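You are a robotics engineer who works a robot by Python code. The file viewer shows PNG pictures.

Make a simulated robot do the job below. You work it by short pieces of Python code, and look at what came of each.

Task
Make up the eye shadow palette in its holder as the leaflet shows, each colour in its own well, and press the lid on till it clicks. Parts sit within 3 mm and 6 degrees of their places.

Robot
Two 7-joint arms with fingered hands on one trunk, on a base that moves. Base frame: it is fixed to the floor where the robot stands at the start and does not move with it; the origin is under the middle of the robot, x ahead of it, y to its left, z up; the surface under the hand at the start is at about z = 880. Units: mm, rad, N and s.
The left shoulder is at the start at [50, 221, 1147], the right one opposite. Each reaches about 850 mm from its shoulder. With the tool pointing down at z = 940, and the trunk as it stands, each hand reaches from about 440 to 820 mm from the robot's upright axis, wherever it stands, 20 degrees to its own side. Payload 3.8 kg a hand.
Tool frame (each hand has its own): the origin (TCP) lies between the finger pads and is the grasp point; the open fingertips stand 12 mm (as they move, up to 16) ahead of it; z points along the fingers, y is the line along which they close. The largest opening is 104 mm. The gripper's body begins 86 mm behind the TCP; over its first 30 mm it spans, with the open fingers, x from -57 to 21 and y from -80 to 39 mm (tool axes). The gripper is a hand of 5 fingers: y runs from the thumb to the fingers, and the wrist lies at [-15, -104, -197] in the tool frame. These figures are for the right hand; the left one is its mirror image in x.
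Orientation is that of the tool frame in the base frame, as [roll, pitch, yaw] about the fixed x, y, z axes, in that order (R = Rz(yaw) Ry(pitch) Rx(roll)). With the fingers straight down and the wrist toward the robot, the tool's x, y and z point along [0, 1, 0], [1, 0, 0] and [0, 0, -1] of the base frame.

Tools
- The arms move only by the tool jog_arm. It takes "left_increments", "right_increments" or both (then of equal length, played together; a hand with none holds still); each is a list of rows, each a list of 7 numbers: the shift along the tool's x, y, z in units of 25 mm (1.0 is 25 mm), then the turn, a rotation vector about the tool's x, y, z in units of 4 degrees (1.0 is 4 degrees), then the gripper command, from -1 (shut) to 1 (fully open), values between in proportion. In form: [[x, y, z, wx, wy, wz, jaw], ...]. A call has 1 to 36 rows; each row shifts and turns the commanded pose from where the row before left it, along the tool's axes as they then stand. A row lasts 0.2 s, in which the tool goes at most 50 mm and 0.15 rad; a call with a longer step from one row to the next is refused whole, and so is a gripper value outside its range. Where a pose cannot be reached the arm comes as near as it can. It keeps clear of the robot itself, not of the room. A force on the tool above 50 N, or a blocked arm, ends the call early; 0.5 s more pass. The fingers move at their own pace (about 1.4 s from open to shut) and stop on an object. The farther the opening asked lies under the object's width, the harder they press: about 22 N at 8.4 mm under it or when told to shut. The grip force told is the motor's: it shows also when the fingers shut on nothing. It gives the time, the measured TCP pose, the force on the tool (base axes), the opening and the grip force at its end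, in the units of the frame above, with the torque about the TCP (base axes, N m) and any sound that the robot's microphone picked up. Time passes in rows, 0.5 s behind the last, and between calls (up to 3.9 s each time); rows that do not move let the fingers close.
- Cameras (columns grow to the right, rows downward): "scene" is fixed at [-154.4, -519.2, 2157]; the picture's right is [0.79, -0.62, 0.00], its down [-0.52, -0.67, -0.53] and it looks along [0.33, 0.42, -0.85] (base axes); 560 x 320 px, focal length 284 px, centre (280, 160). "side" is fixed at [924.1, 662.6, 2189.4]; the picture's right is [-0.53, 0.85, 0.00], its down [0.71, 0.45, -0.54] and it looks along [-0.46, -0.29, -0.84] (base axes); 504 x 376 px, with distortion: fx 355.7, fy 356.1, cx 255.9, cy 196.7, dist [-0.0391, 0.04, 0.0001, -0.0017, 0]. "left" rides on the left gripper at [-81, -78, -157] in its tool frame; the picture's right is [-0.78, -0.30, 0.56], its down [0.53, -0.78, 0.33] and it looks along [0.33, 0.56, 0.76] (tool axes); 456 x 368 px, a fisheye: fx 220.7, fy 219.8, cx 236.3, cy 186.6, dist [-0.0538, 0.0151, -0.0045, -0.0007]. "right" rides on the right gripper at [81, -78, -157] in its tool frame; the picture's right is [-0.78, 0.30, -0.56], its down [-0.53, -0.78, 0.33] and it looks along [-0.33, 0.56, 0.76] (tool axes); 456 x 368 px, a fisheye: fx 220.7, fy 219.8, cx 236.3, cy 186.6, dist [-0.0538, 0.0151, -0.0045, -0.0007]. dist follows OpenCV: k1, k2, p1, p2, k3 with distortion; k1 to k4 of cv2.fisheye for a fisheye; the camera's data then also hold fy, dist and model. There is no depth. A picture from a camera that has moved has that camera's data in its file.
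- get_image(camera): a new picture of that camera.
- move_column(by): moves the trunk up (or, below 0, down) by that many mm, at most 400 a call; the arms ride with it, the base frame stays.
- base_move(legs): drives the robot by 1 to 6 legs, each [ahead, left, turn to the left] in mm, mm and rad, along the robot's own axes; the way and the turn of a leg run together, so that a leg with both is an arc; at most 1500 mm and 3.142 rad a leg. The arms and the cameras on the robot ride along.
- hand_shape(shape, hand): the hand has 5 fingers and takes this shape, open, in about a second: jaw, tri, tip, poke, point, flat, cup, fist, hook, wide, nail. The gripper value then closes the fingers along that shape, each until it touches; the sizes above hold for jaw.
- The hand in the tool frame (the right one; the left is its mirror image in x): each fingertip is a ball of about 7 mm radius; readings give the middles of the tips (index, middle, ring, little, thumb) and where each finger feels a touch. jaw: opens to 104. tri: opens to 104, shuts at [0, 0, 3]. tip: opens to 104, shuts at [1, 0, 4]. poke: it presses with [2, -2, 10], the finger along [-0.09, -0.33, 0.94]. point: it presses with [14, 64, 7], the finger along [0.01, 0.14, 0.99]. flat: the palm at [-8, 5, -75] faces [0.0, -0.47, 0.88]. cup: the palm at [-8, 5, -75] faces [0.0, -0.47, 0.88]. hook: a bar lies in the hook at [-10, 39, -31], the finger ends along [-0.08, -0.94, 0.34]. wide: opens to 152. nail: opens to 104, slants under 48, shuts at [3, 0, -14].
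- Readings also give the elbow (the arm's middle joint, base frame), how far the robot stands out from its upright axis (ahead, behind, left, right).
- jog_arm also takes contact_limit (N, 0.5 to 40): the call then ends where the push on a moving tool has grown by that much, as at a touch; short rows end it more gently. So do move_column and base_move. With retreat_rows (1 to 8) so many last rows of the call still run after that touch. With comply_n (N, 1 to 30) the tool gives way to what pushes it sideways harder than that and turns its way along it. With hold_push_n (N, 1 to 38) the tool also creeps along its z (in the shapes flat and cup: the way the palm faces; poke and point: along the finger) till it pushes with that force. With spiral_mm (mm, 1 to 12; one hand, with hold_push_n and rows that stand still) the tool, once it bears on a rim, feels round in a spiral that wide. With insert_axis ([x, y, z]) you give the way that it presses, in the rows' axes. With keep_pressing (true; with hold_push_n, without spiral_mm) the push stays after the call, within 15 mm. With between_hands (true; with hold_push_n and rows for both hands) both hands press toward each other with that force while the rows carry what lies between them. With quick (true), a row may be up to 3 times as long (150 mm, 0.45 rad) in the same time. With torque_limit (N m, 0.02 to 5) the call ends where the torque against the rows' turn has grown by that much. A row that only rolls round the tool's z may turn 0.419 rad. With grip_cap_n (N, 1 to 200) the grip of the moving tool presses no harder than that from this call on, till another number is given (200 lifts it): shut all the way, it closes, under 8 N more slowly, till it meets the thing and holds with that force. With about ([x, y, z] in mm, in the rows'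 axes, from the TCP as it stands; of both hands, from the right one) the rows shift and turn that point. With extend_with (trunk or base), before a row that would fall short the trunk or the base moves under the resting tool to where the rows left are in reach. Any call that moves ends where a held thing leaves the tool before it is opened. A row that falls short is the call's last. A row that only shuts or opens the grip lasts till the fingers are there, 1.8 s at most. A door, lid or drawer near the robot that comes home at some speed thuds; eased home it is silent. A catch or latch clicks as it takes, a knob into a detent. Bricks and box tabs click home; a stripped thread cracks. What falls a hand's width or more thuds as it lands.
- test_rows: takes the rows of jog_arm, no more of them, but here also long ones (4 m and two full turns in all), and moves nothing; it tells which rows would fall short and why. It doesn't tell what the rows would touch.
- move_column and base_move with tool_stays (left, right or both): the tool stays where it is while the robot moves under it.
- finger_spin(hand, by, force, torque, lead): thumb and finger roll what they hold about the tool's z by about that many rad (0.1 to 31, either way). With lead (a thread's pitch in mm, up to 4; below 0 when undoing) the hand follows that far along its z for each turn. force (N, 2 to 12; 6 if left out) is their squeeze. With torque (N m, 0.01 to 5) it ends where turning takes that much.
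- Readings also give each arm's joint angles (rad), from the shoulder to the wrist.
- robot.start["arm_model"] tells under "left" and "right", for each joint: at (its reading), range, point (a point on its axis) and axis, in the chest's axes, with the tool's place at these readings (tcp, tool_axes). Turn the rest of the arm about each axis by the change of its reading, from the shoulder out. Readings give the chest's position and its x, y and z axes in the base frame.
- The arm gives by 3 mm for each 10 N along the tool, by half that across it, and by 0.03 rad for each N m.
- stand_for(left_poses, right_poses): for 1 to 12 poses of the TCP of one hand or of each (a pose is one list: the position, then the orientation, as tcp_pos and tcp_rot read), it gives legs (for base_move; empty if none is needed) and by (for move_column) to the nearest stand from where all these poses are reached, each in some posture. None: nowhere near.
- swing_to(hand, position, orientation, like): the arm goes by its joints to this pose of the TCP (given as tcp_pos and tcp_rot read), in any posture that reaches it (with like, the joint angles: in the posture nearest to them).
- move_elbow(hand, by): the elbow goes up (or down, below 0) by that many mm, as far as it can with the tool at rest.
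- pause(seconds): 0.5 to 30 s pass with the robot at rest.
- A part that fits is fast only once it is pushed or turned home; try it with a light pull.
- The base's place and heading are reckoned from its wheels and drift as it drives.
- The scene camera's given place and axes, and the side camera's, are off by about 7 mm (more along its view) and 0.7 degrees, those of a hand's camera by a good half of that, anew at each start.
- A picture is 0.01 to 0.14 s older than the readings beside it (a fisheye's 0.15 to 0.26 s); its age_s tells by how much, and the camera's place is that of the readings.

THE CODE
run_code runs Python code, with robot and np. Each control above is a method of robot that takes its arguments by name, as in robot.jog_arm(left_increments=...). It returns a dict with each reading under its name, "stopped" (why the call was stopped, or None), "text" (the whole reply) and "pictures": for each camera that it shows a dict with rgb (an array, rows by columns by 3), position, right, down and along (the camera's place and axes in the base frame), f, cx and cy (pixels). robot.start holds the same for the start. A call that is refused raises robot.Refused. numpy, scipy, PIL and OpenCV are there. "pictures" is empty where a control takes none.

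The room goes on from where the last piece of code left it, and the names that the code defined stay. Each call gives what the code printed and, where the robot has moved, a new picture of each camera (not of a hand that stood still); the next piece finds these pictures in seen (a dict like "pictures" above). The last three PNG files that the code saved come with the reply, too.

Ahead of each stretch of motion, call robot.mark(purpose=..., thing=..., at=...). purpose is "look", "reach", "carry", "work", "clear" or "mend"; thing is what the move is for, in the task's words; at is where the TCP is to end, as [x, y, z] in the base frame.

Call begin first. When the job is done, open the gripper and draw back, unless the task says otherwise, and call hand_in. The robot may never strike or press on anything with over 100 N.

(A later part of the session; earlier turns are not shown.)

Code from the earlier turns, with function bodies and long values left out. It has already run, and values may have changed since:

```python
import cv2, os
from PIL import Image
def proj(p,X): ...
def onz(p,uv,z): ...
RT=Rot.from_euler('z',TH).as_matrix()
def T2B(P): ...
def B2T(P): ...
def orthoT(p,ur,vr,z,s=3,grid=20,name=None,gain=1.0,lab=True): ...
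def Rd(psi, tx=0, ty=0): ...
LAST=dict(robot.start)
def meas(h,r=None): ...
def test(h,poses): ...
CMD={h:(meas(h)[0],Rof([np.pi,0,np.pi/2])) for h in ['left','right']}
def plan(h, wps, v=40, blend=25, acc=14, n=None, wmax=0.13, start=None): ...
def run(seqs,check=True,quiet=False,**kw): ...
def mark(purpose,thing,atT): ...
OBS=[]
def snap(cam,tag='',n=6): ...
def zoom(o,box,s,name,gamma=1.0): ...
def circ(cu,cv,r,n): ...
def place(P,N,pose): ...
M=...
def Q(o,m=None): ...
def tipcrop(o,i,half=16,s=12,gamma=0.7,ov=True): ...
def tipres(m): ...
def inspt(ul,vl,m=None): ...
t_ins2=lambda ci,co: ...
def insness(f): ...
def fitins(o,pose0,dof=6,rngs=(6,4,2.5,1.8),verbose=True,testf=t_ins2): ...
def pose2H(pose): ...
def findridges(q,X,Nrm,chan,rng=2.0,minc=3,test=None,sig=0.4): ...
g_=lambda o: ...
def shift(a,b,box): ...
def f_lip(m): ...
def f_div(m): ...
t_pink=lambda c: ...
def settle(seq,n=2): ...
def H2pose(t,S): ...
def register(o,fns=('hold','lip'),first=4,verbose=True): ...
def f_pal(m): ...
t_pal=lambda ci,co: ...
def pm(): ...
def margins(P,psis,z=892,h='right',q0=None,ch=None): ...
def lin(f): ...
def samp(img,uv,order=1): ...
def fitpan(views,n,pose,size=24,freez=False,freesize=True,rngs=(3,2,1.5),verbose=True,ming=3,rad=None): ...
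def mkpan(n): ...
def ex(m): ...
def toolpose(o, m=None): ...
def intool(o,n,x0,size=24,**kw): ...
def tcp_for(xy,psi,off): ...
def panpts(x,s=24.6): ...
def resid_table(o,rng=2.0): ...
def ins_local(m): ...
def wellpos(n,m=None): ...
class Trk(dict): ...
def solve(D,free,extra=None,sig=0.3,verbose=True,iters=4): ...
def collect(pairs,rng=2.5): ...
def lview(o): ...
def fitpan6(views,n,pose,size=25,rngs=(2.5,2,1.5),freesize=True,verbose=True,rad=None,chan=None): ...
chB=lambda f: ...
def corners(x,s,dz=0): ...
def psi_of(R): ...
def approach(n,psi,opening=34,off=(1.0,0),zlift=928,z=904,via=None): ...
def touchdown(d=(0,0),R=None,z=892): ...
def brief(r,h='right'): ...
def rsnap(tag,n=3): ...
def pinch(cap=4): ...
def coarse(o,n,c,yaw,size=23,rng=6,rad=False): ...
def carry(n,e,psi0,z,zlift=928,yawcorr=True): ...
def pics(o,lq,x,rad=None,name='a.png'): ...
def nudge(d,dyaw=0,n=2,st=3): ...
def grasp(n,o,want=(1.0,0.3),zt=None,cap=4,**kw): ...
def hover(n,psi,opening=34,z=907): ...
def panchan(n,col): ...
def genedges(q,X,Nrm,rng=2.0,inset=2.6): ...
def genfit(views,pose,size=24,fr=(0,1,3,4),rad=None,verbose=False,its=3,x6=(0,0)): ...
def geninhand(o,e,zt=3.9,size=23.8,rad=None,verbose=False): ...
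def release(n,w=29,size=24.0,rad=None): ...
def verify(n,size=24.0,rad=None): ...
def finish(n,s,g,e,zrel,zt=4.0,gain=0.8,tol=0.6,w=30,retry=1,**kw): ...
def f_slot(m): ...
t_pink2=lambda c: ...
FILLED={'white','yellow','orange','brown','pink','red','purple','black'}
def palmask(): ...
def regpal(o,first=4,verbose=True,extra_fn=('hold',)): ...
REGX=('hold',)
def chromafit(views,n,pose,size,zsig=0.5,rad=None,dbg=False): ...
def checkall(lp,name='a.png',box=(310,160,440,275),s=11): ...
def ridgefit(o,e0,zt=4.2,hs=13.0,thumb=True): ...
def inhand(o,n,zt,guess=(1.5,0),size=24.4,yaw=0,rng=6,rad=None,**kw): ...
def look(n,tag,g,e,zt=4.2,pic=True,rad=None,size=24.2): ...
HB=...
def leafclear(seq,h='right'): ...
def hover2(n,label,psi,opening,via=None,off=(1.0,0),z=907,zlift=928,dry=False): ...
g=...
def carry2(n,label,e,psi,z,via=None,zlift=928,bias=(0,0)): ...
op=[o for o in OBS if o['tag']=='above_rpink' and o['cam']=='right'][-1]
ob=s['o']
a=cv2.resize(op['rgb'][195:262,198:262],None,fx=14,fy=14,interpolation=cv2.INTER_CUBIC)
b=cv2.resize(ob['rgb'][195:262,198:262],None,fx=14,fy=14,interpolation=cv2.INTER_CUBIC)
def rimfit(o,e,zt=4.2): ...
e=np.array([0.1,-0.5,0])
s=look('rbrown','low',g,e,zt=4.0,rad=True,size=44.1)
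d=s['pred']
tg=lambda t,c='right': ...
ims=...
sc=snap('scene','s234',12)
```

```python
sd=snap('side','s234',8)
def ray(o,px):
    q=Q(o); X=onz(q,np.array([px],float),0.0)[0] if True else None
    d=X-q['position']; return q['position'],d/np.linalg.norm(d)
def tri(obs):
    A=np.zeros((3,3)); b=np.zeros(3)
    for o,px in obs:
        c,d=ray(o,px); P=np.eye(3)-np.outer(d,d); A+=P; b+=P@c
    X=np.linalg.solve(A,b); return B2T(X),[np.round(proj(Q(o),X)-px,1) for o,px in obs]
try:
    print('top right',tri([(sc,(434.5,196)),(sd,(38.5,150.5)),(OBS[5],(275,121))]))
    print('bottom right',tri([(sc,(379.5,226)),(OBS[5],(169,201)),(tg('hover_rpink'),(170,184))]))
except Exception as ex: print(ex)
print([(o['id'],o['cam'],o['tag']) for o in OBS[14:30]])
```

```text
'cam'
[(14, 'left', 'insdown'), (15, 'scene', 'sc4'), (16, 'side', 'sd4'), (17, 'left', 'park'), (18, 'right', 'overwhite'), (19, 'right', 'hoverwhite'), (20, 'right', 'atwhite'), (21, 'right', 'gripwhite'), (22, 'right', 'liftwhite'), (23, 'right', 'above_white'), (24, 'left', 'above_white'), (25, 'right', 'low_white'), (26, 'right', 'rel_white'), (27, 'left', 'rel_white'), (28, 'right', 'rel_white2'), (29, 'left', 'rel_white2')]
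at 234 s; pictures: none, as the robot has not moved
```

```python
print({k:OBS[5][k] for k in OBS[5] if k not in('rgb','f32','tips','tcp')})
def ray(p,uv):
    uv=np.asarray(uv,float); K=np.array([[p['f'],0,p['cx']],[0,p.get('fy',p['f']),p['cy']],[0,0,1.]]); pts=uv.reshape(-1,1,2)
    if p.get('model')=='fisheye': n=cv2.fisheye.undistortPoints(pts,K,np.array(p['dist'],float))
    else: n=cv2.undistortPoints(pts,K,np.array(p.get('dist',[0,0,0,0,0]),float))
    n=n.reshape(uv.shape); d=n[...,:1]*np.array(p['right'])+n[...,1:]*np.array(p['down'])+np.array(p['along'])
    return d/np.linalg.norm(d,axis=-1,keepdims=True)
for o in (OBS[5],sc,sd):
    X=T2B([600,-300,890]); print(B2T(onz(Q(o),proj(Q(o),X),890)))
def tri(obs):
    A=np.zeros((3,3)); b=np.zeros(3)
    for o,px in obs:
        q=Q(o); d=ray(q,px); P=np.eye(3)-np.outer(d,d); A+=P; b+=P@q['position']
    X=np.linalg.solve(A,b); return B2T(X),[np.round(proj(Q(o),X)-px,1) for o,px in obs]
print('top right',tri([(sc,(434.5,196)),(sd,(38.5,150.5)),(OBS[5],(275,121))]))
print('bottom right',tri([(sc,(379.5,226)),(OBS[5],(169,201)),(tg('hover_rpink'),(170,184))]))
zoom(OBS[19],(170,130,330,290),6,'a.png',0.7); zoom(OBS[18],(170,130,330,290),6,'b.png',0.7); print(OBS[18]['tips'],OBS[19]['tips'],OBS[20]['tips'])
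```

```text
{'position': array([ 285.2, -393.2, 1366.7]), 'right': array([ 0.3 , -0.78,  0.56]), 'down': array([-0.78, -0.54, -0.33]), 'along': array([ 0.56, -0.33, -0.76]), 'f': 220.7, 'cx': 236.3, 'cy': 186.6, 'fy': 219.8, 'dist': array([-0.05,  0.02, -0.  , -0.  ]), 'model': 'fisheye', 'age_s': 0.239, 'time': None, 'cam': 'right', 'tag': 'start2', 'id': 5}
[ 600. -300.  890.]
[ 600. -300.  890.]
[ 600. -300.  890.]
top right (array([ 783.12, -224.45, 1140.52]), [array([-0.6, -1. ]), array([-0.7, -0.2]), array([0. , 2.1])])
bottom right (array([ 634.91, -223.22,  880.11]), [array([-0.1, -0.1]), array([0.3, 0.8]), array([-0.7, -1.7])])
[[  1.8  25.2 -13.8]
 [ -9.1  -4.  -46.8]
 [-25.   -7.7 -54.8]
 [-35.8  -7.9 -62.4]
 [  2.7 -25.8 -14.7]] [[ -0.5  22.1   3.4]
 [ -9.1  -4.  -46.8]
 [-25.   -7.7 -54.8]
 [-37.   -8.6 -61.7]
 [  0.  -21.3   3.1]] [[ -0.5  22.1   3.4]
 [ -9.1  -4.  -46.8]
 [-25.   -7.7 -54.8]
 [-37.   -8.6 -61.7]
 [  0.1 -23.3   3. ]]
at 234 s; pictures: a.png, b.png
```

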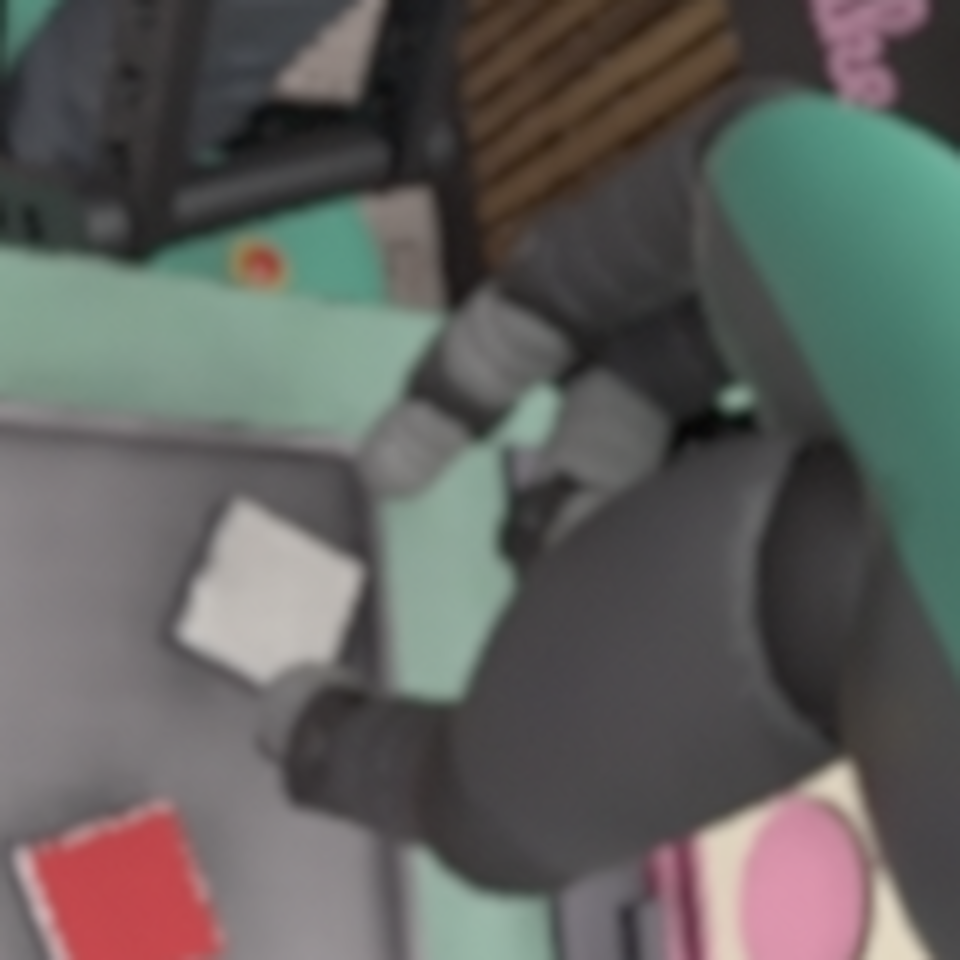

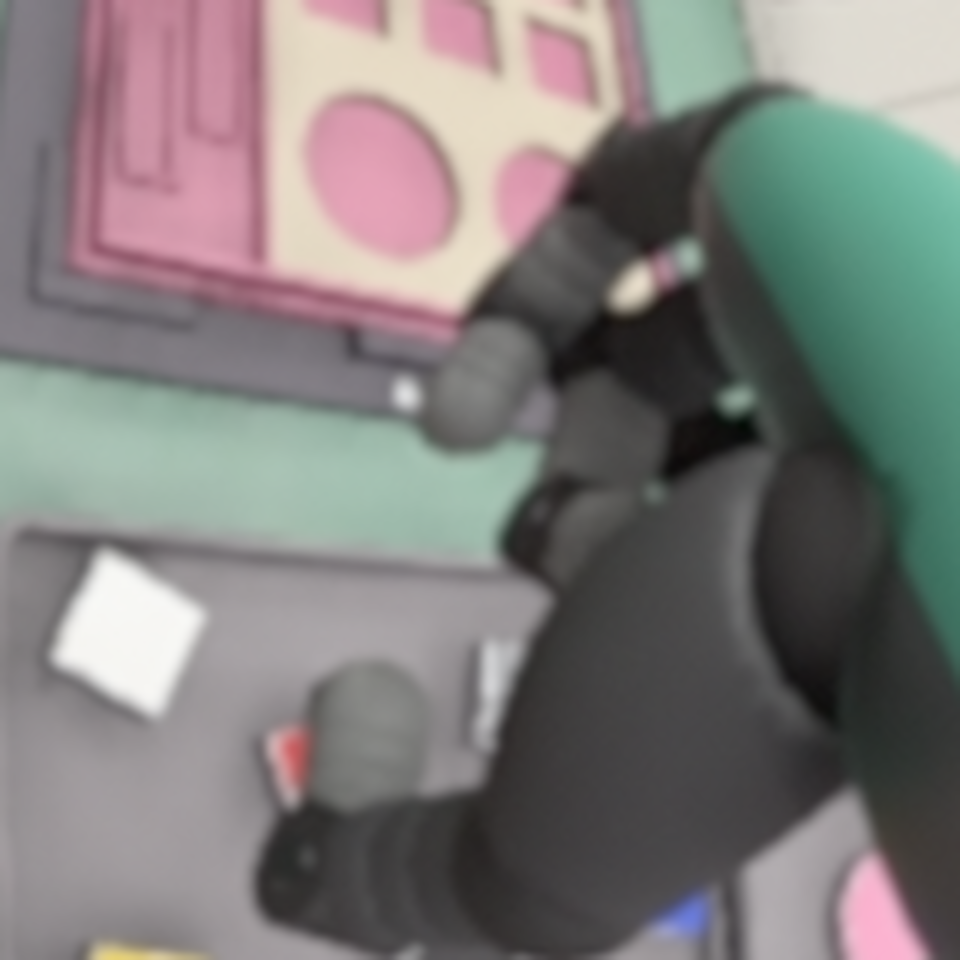

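```python
def leafclear(seq,h='right'):
    best=1e9
    for p,R,g in seq:
        X=B2T(p+(HB*([1,1,1] if h=='right' else [-1,1,1]))@R.T); d=np.maximum(np.maximum((631+(X[:,2]-880)*0.57-X[:,0])*0.87,-227-X[:,1]),X[:,1]-195); best=min(best,d.min())
    return best
M['app1_u'],M['app1_v']=708.5,-330
via=(590,-285,0)
seq=hover2('app1','applicator',-20.7,24,via=via,off=(0.3,0),z=908,dry=True)
if leafclear(seq)>10:
    o=hover2('app1','applicator',-20.7,24,via=via,off=(0.3,0),z=908)
    print(LAST['right_fingertips'])
    orthoT(Q(o),(650,780),(-460,-270),889.5,s=7,grid=10,name='a.png',gain=1.3)
    lp=snap('left','all14',6); lview(lp); checkall(lp,'b.png')
```

```text
18 rows; leaflet clearance 11.994172493035203
18 rows; leaflet clearance 11.994172493035203
t 238.2 T [ 705.51 -331.27  908.6 ] F [0.27 0.12 0.24] w 24.4 touch None  []
[[1.6, 18.9, 4.0], [-7.4, -4.1, -46.9], [-24.9, -6.6, -55.1], [-37.3, -9.1, -61.7], [0.2, -20.1, 3.4]]
at 238 s; pictures: scene, right, side, a.png, b.png
```

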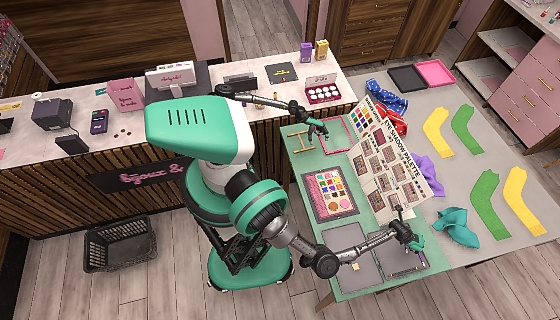

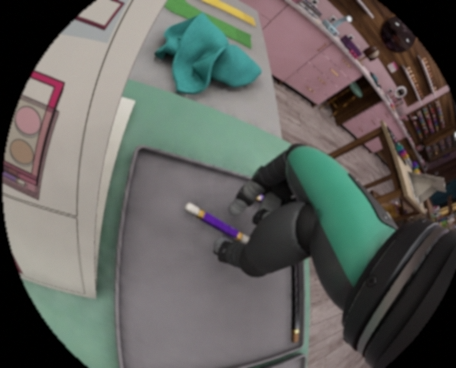

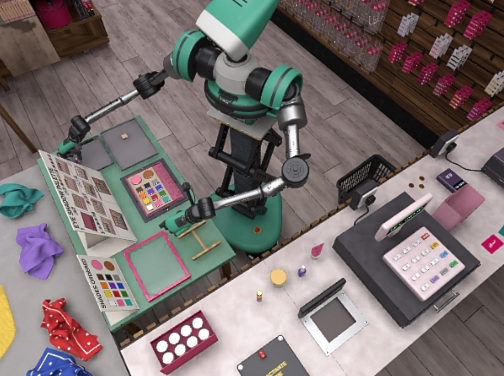

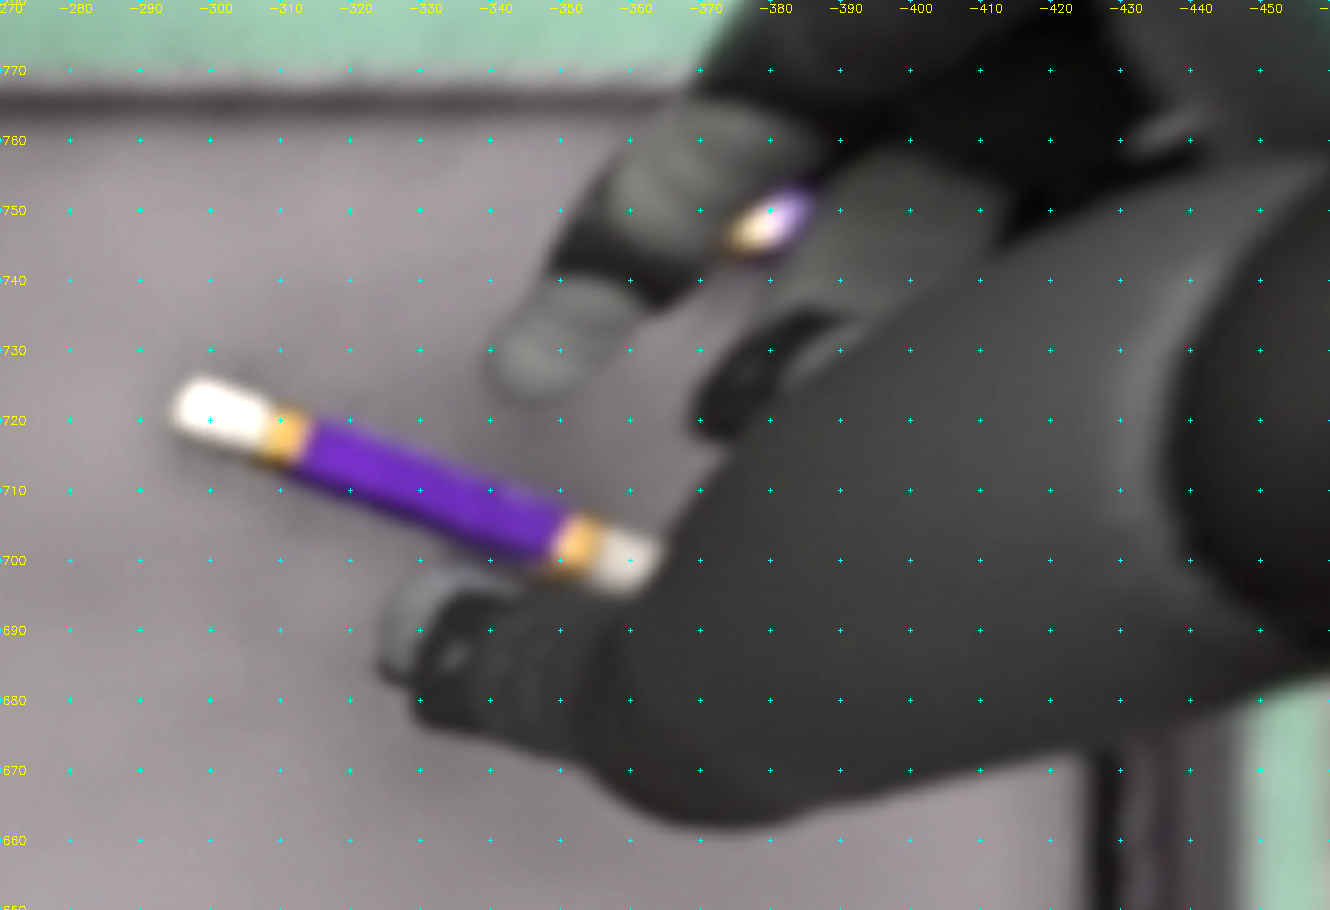

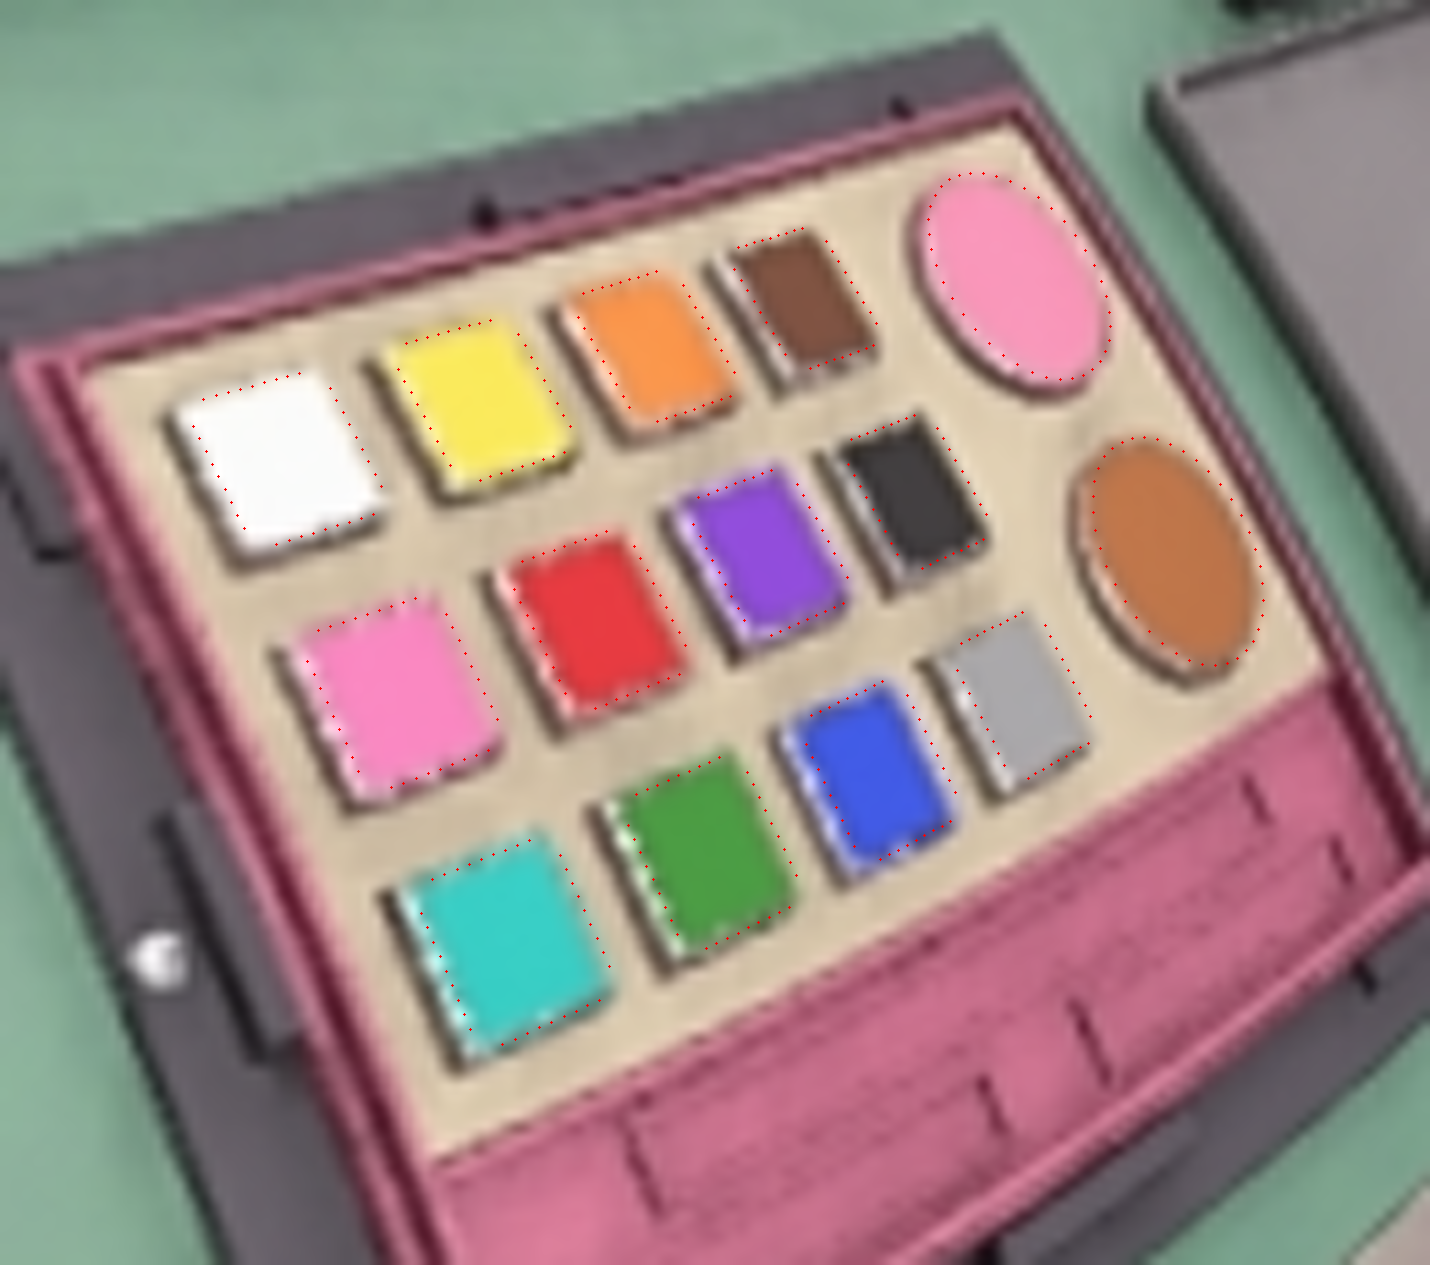

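```python
def orthotool(o,zt,xr=(-45,45),yr=(-20,20),s=10):
    p,R=toolpose(o); xs=np.arange(xr[1],xr[0],-1/s); ys=np.arange(yr[1],yr[0],-1/s); XX,YY=np.meshgrid(xs,ys)
    X=p+np.stack([XX,YY,np.full(XX.shape,zt)],-1)@R.T; uv=proj(Q(o),X).astype(np.float32)
    return cv2.remap(o['f32'].astype(np.float32),uv[...,0],uv[...,1],cv2.INTER_CUBIC),XX,YY
def gridimg(im,XX,YY,step=5,gain=1.3):
    v=np.clip(im*gain,0,255).astype(np.uint8).copy(); s=1/abs(XX[0,1]-XX[0,0])
    for x in range(int(np.ceil(XX.min()/step))*step,int(XX.max())+1,step):
        j=int(round((XX[0,0]-x)*s))
        if x%(2*step)==0: cv2.putText(v,str(x),(j-10,12),0,0.4,(255,255,0),1)
        for y in range(int(np.ceil(YY.min()/step))*step,int(YY.max())+1,step):
            i=int(round((YY[0,0]-y)*s)); cv2.drawMarker(v,(j,i),(255,0,0) if x==0 or y==0 else (0,255,255),cv2.MARKER_CROSS,5,1)
    return v
def appfit(o,zt,name='a.png'):
    im,XX,YY=orthotool(o,zt,s=12); f=np.maximum(im,1); pur=(np.minimum(f[...,2],f[...,0]*1.6)-f[...,1])/(f.sum(-1)/3+20)
    m=pur>0.45*np.percentile(pur,98.5); n,lab,st,_=cv2.connectedComponentsWithStats(m.astype(np.uint8)); m=lab==1+st[1:,4].argmax()
    P=np.c_[XX[m],YY[m]]; c=P.mean(0); w,V=np.linalg.eigh(np.cov(P.T)); a=V[:,1]*np.sign(V[0,1]); s=(P-c)@a; t=(P-c)@[-a[1],a[0]]
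    # direction from the middle line of the columns
    cols=[(XX[0,j],(YY[m[:,j],j].max()+YY[m[:,j],j].min())/2,np.ptp(YY[m[:,j],j])) for j in range(m.shape[1]) if m[:,j].any() and abs(XX[0,j]-c[0])<15]; cols=np.array(cols); k=np.polyfit(cols[:,0],cols[:,1],1)
    mid=np.abs(t)<1.5; e0,e1=s[mid].min(),s[mid].max(); cx=c[0]+(e0+e1)/2
    print('handle centre %.2f %.2f'%(cx,np.polyval(k,cx)),'len %.1f'%(e1-e0),'width %.1f'%np.median(cols[:,2]),'yaw %.2f'%(-np.degrees(np.arctan(k[0]))))
    v=gridimg(im,XX,YY); cs,_=cv2.findContours(m.astype(np.uint8),cv2.RETR_EXTERNAL,cv2.CHAIN_APPROX_NONE); cv2.drawContours(v,cs,-1,(0,255,0),1); Image.fromarray(v).save(name)
    return np.array([cx,np.polyval(k,cx),-np.degrees(np.arctan(k[0]))])
o=rsnap('hover_app1',8); p,R=toolpose(o); print(B2T(p)); e=appfit(o,p[2]-889.5)
zoom(o,(175,190,265,260),14,'b.png',0.7)
```

```text
[ 706.01 -332.33  908.11]
handle centre 2.17 3.04 len 37.7 width 9.7 yaw 0.33
at 238 s; pictures: a.png, b.png
```

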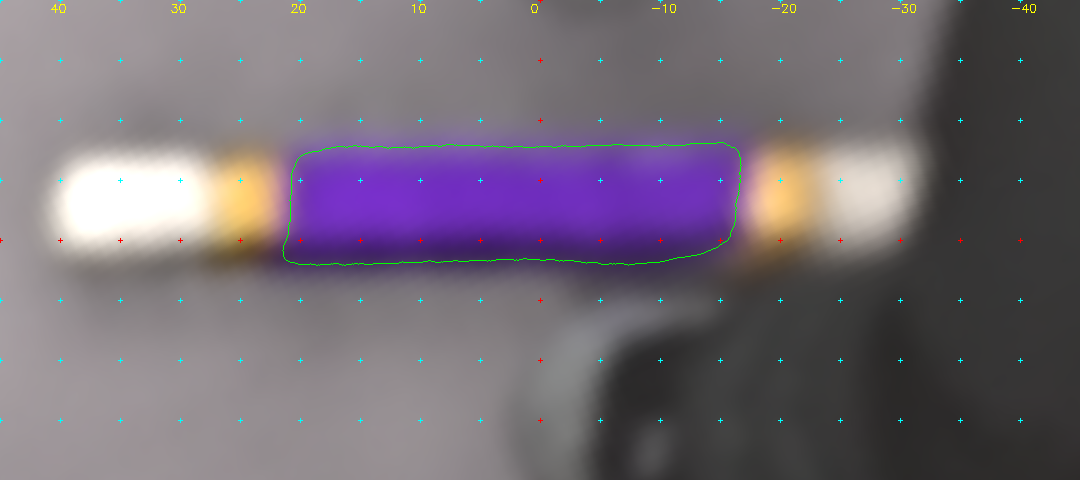

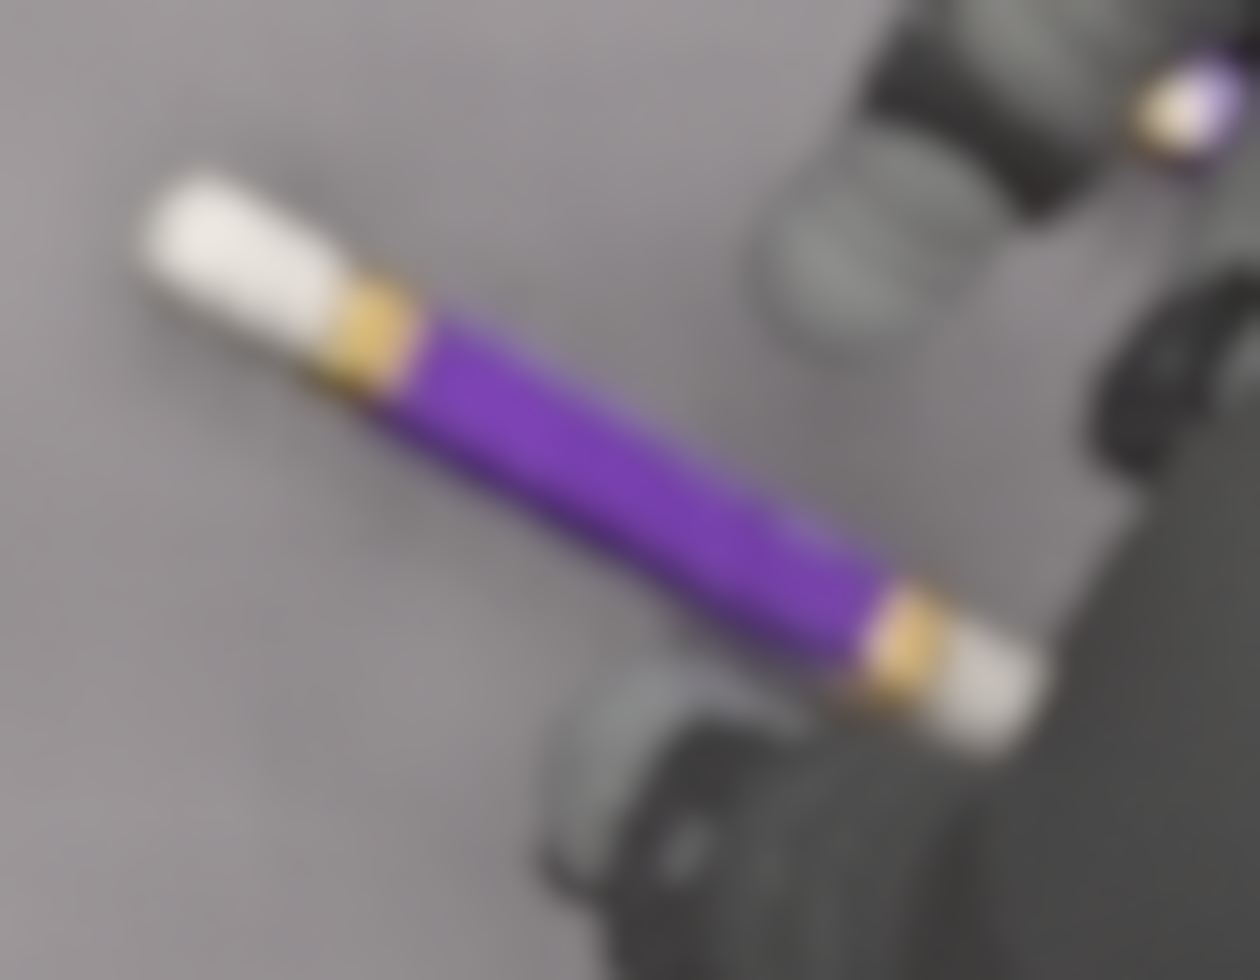

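```python
def rodgrasp(e,want=(0.6,0.0),cap=5,zr=(893,899)):
    R=CMD['right'][1]; d=(RT.T@R)@np.array([e[0]-want[0],e[1]-want[1],0]); assert np.linalg.norm(d)<8 and abs(e[2])<8
    Rn=Rd(psi_of(R)+e[2]); c=B2T(CMD['right'][0])+[d[0],d[1],0]
    r=run({'right':plan('right',[([c[0],c[1],c[2]-3],Rn,None),([c[0],c[1],890],None,None)],v=3.5,acc=3,blend=1.5)},contact_limit=2.2,quiet=True); brief(r)
    z=meas('right')[0][2]; CMD['right']=(T2B([c[0],c[1],z]),Rn); assert zr[0]<z<zr[1],'unexpected height'
    r=pinch(cap); brief(r); print(LAST['right_fingertips'])
rodgrasp(e)
g=rsnap('grip_app1',5); e=appfit(g,7.0); zoom(g,(175,190,265,260),14,'b.png',0.7)
```

```text
t 240.0 T [ 708.8  -329.82  897.8 ] F [0.32 1.02 1.1 ] w 24.4 touch [None, None, None, None, [4.5, -24.2, 12.2]] STOP []
t 241.3 T [ 708.21 -329.97  896.7 ] F [ 0.61 -0.09  2.01] w 1.6 touch [[1.7, 6.0, 6.5], None, None, None, [1.0, -4.4, 5.1]]  []
[[1.2, 9.8, 4.9], [-7.4, -3.6, -48.8], [-24.7, -7.1, -57.6], [-36.3, -8.0, -63.9], [0.1, -10.0, 3.0]]
handle centre 3.75 0.88 len 29.9 width 7.7 yaw 9.59
at 241 s; pictures: scene, right, side, a.png, b.png
```

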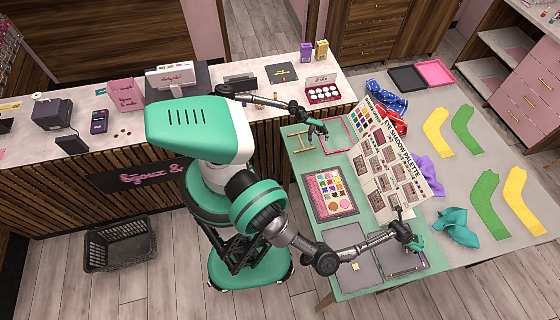

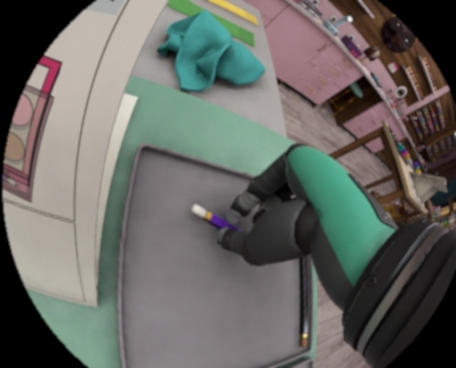

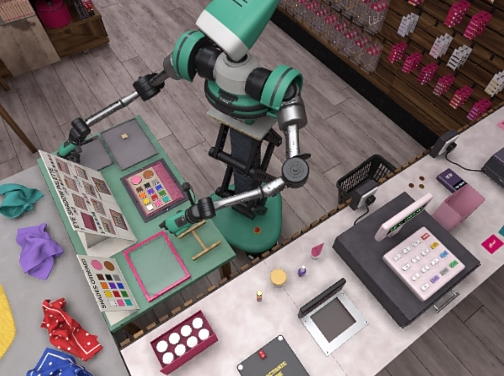

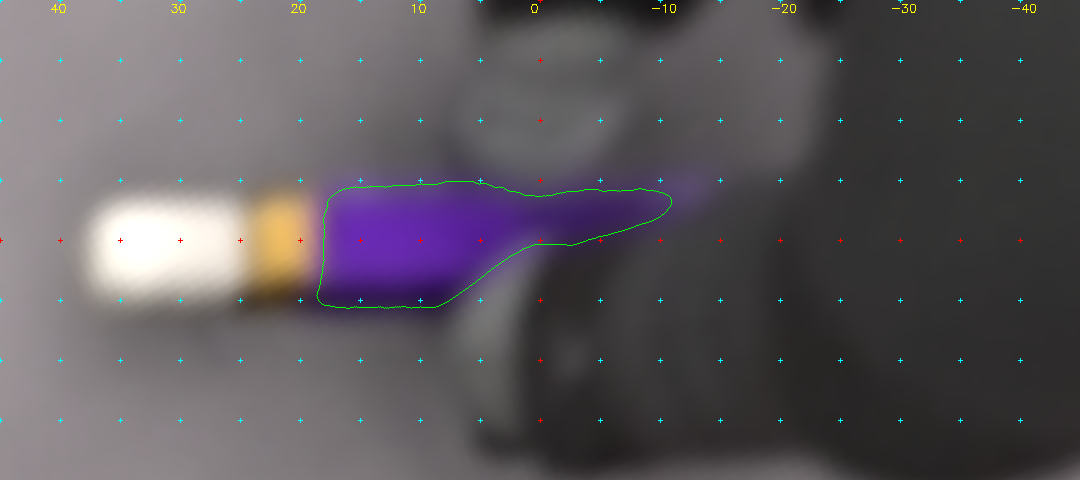

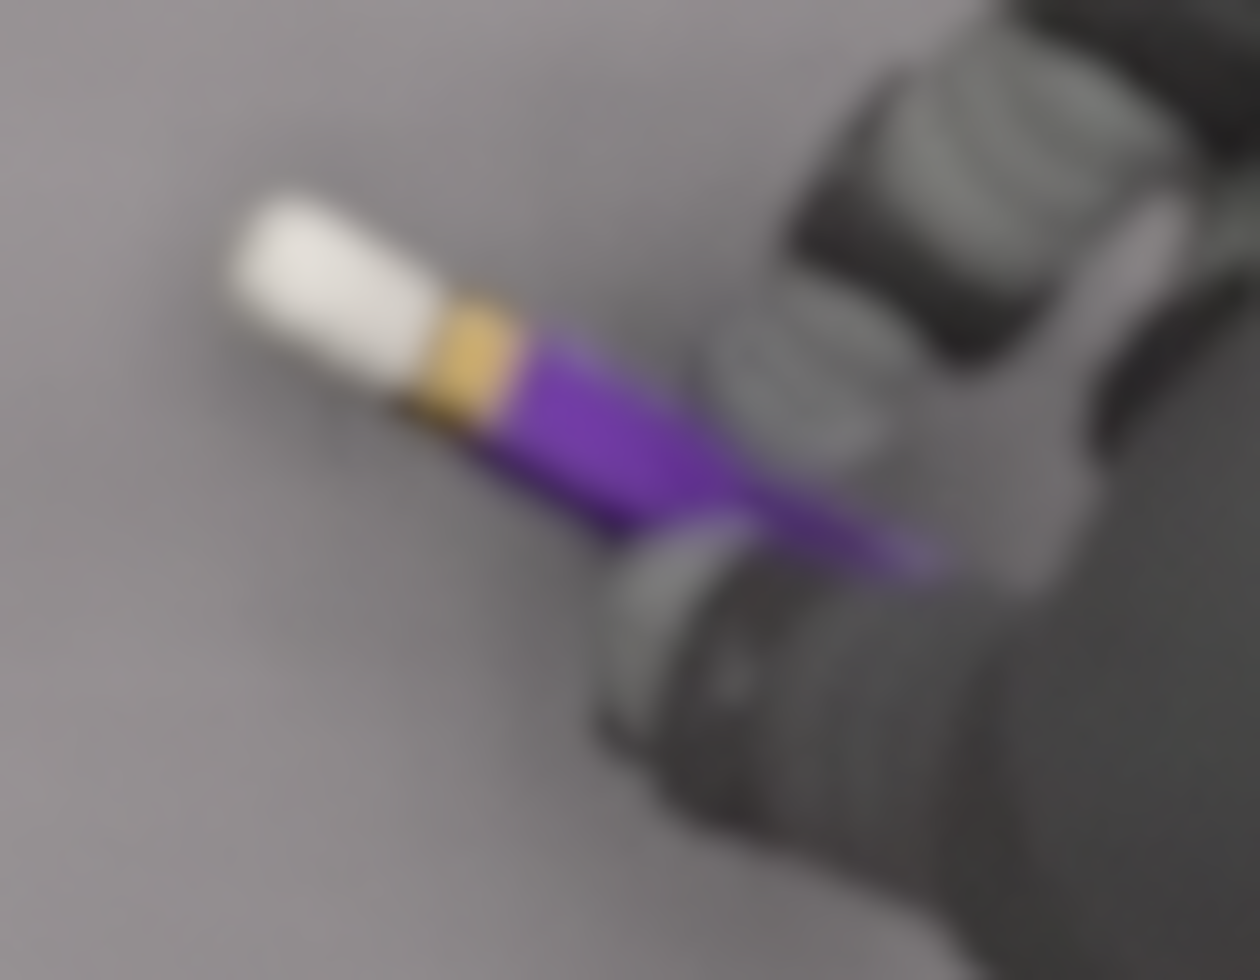

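```python
print('left cam',B2T(Q(lp)['position']),'left tcp',B2T(meas('left')[0]),'elbow',B2T(LAST['left_elbow']))
pl,Rl=meas('left'); print('left wrist',B2T(pl+Rl@[15,-104,-197]))
for P in ((391.2,48.1),(391.2,-58.3),(409.3,-5.1)):
    p=T2B([*P,906]); R=Rd(0); print(P,'cam',B2T(p+R@[81,-78,-157]),'wrist',B2T(p+R@[-15,-104,-197])); print(test('right',[(p+[0,0,20],R),(p,R)])['text'][:200])
ol=tg('low_rbrown'); orthoT(Q(ol),(365,435),(-130,120),891,s=7,grid=10,name='a.png',gain=1.3)
orthoT(Q(lp),(365,435),(-130,120),891,s=7,grid=10,name='b.png',gain=1.1)
```

```text
left cam [ 400.12  263.74 1162.66] left tcp [479.75 246.06 985.5 ] elbow [  59.47  449.54 1203.7 ]
left wrist [ 369.25  365.23 1138.6 ]
(391.2, 48.1) cam [ 313.2  129.1 1063. ] wrist [ 287.2   33.1 1103. ]
every row is in reach
right fingertips at the last pose, as now bent (base frame): [[385.0, -118.0, 901.0], [369.0, -121.0, 955.0], [359.0, -136.0, 964.0], [354.0, -145.0, 970.0], [367.0, -112.0, 903.
(391.2, -58.3) cam [ 313.2   22.7 1063. ] wrist [ 287.2  -73.3 1103. ]
every row is in reach
right fingertips at the last pose, as now bent (base frame): [[342.0, -216.0, 901.0], [326.0, -219.0, 955.0], [317.0, -233.0, 964.0], [311.0, -243.0, 969.0], [324.0, -209.0, 903.
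(409.3, -5.1) cam [ 331.3   75.9 1063. ] wrist [ 305.3  -20.1 1103. ]
every row is in reach
right fingertips at the last pose, as now bent (base frame): [[380.0, -174.0, 901.0], [364.0, -177.0, 955.0], [355.0, -192.0, 964.0], [349.0, -201.0, 970.0], [362.0, -168.0, 903.
at 241 s; pictures: scene, side, a.png, b.png
```

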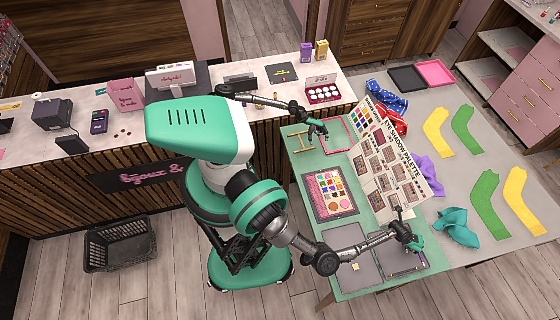

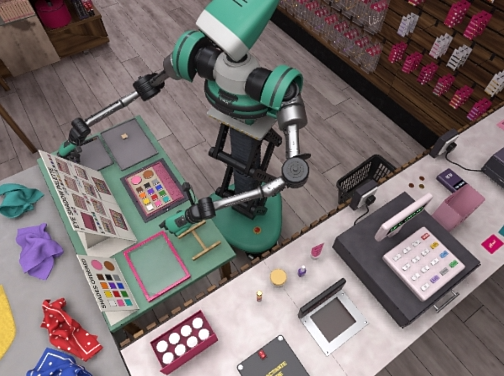

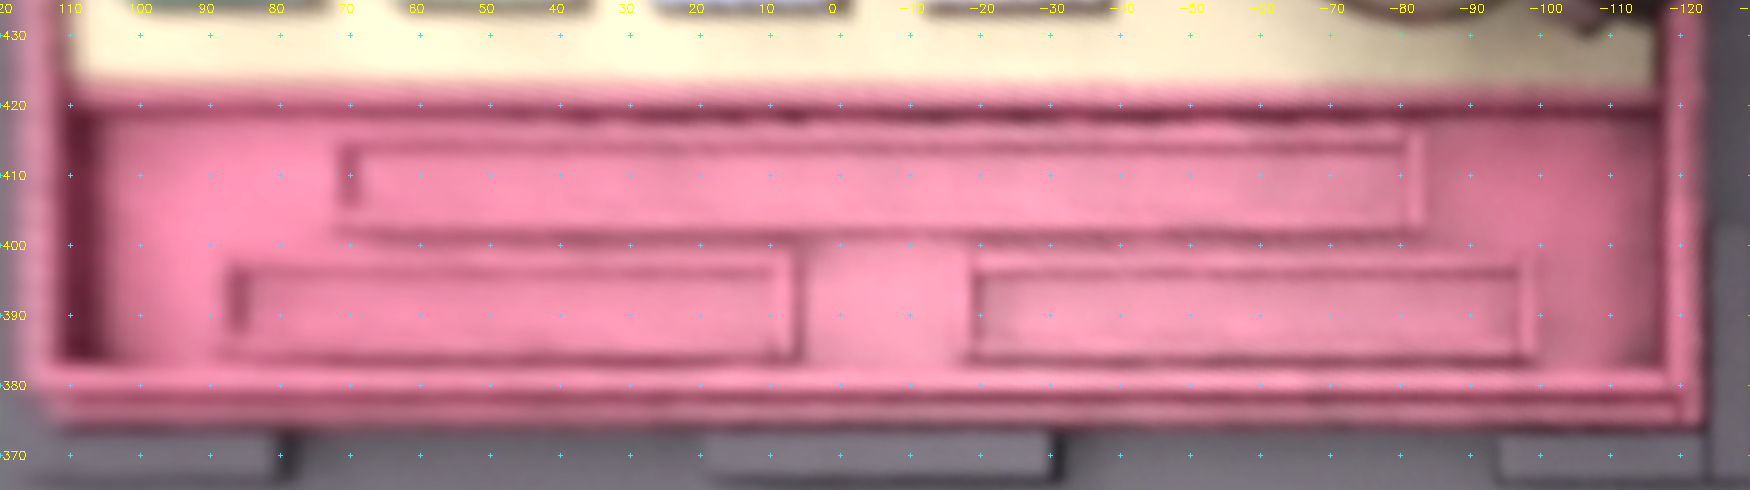

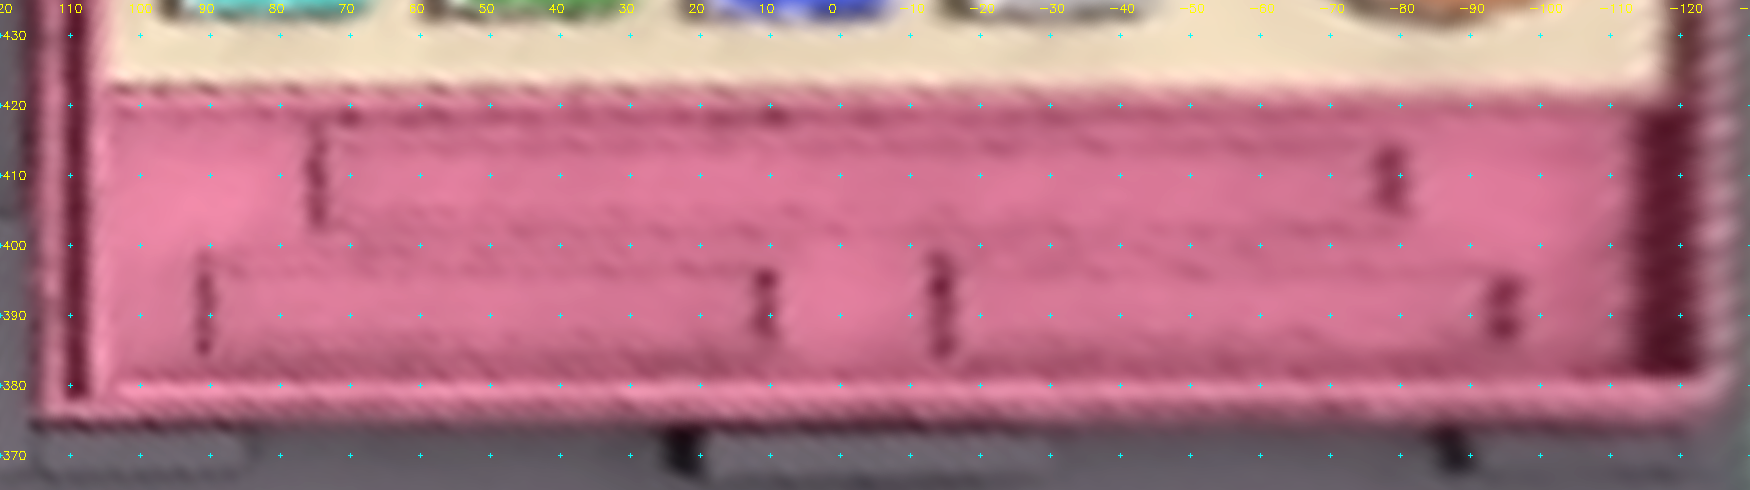

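```python
SLOT={'L':np.array([M['bu']+M['saU'],M['bv']+M['saV']]),'R':np.array([M['bu']+M['saU'],M['bv']-M['saV']]),'B':np.array([M['bu']+M['sbU'],M['bv']])}
def rodcarry(k,label,e,z,via=None,zlift=930,bias=(0,0),psi0=0):
    psi=psi0-e[2]; t=tcp_for(SLOT[k],psi,e[:2])+bias; c=B2T(CMD['right'][0]); R0=CMD['right'][1]
    wps=[([*c[:2],zlift],R0,None)]+[([v[0],v[1],zlift+2],Rd(v[2]),None) for v in (via or [])]+[([*t,zlift+2],Rd(psi),None),([*t,z],None,None)]
    seq=settle(plan('right',wps,v=38,acc=7,blend=20),3); lc=leafclear(seq); print(len(seq),'rows; leaflet clearance',lc); assert lc>7
    mark('carry',label,[*t,z-5]); r=run({'right':seq},quiet=True); brief(r); return r
e=np.array([-0.9,-0.3,0.3])
rodcarry('L','applicator',e,913,via=[(560,-270,-10)],bias=(1.0,0))
def rodlook(tag,k,zt,box=8):
    o=rsnap(tag,5); regpal(o,4,False,REGX); lq=snap('left',tag,5); lview(lq); p,R=toolpose(o); print('tool',B2T(p),'psi %.2f'%psi_of(R),'cmd',B2T(CMD['right'][0]))
    z=p[2]-zt; w=SLOT[k]; hl=55 if k!='B' else 92; s=12 if k!='B' else 9
    a=orthoT(Q(o),(w[0]-18,w[0]+18),(w[1]-hl,w[1]+hl),z,s=s,grid=5,gain=1.25); b=orthoT(Q(lq),(w[0]-18,w[0]+18),(w[1]-hl,w[1]+hl),z,s=s,grid=5,gain=1.1)
    Image.fromarray(np.vstack([a,b])).save('a.png'); return o,lq
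o,lq=rodlook('above_app1','L',7.5); im,XX,YY=orthotool(o,7.5,s=12); Image.fromarray(gridimg(im,XX,YY)).save('b.png')
c=proj(Q(lq),T2B([391,48,905])).astype(int); zoom(lq,(c[0]-45,c[1]-45,c[0]+45,c[1]+35),12,'c.png',0.7)
```

```text
24 rows; leaflet clearance 30.935614445798624
t 244.0 T [ 524.06 -206.16  929.5 ] F [-0.98 -0.76 -0.1 ] w 0.4 touch None STOP []
tool [ 520.29 -206.44  928.57] psi -7.99 cmd [ 524.06 -206.16  929.5 ]
at 244 s; pictures: scene, right, side, a.png, b.png, c.png
```

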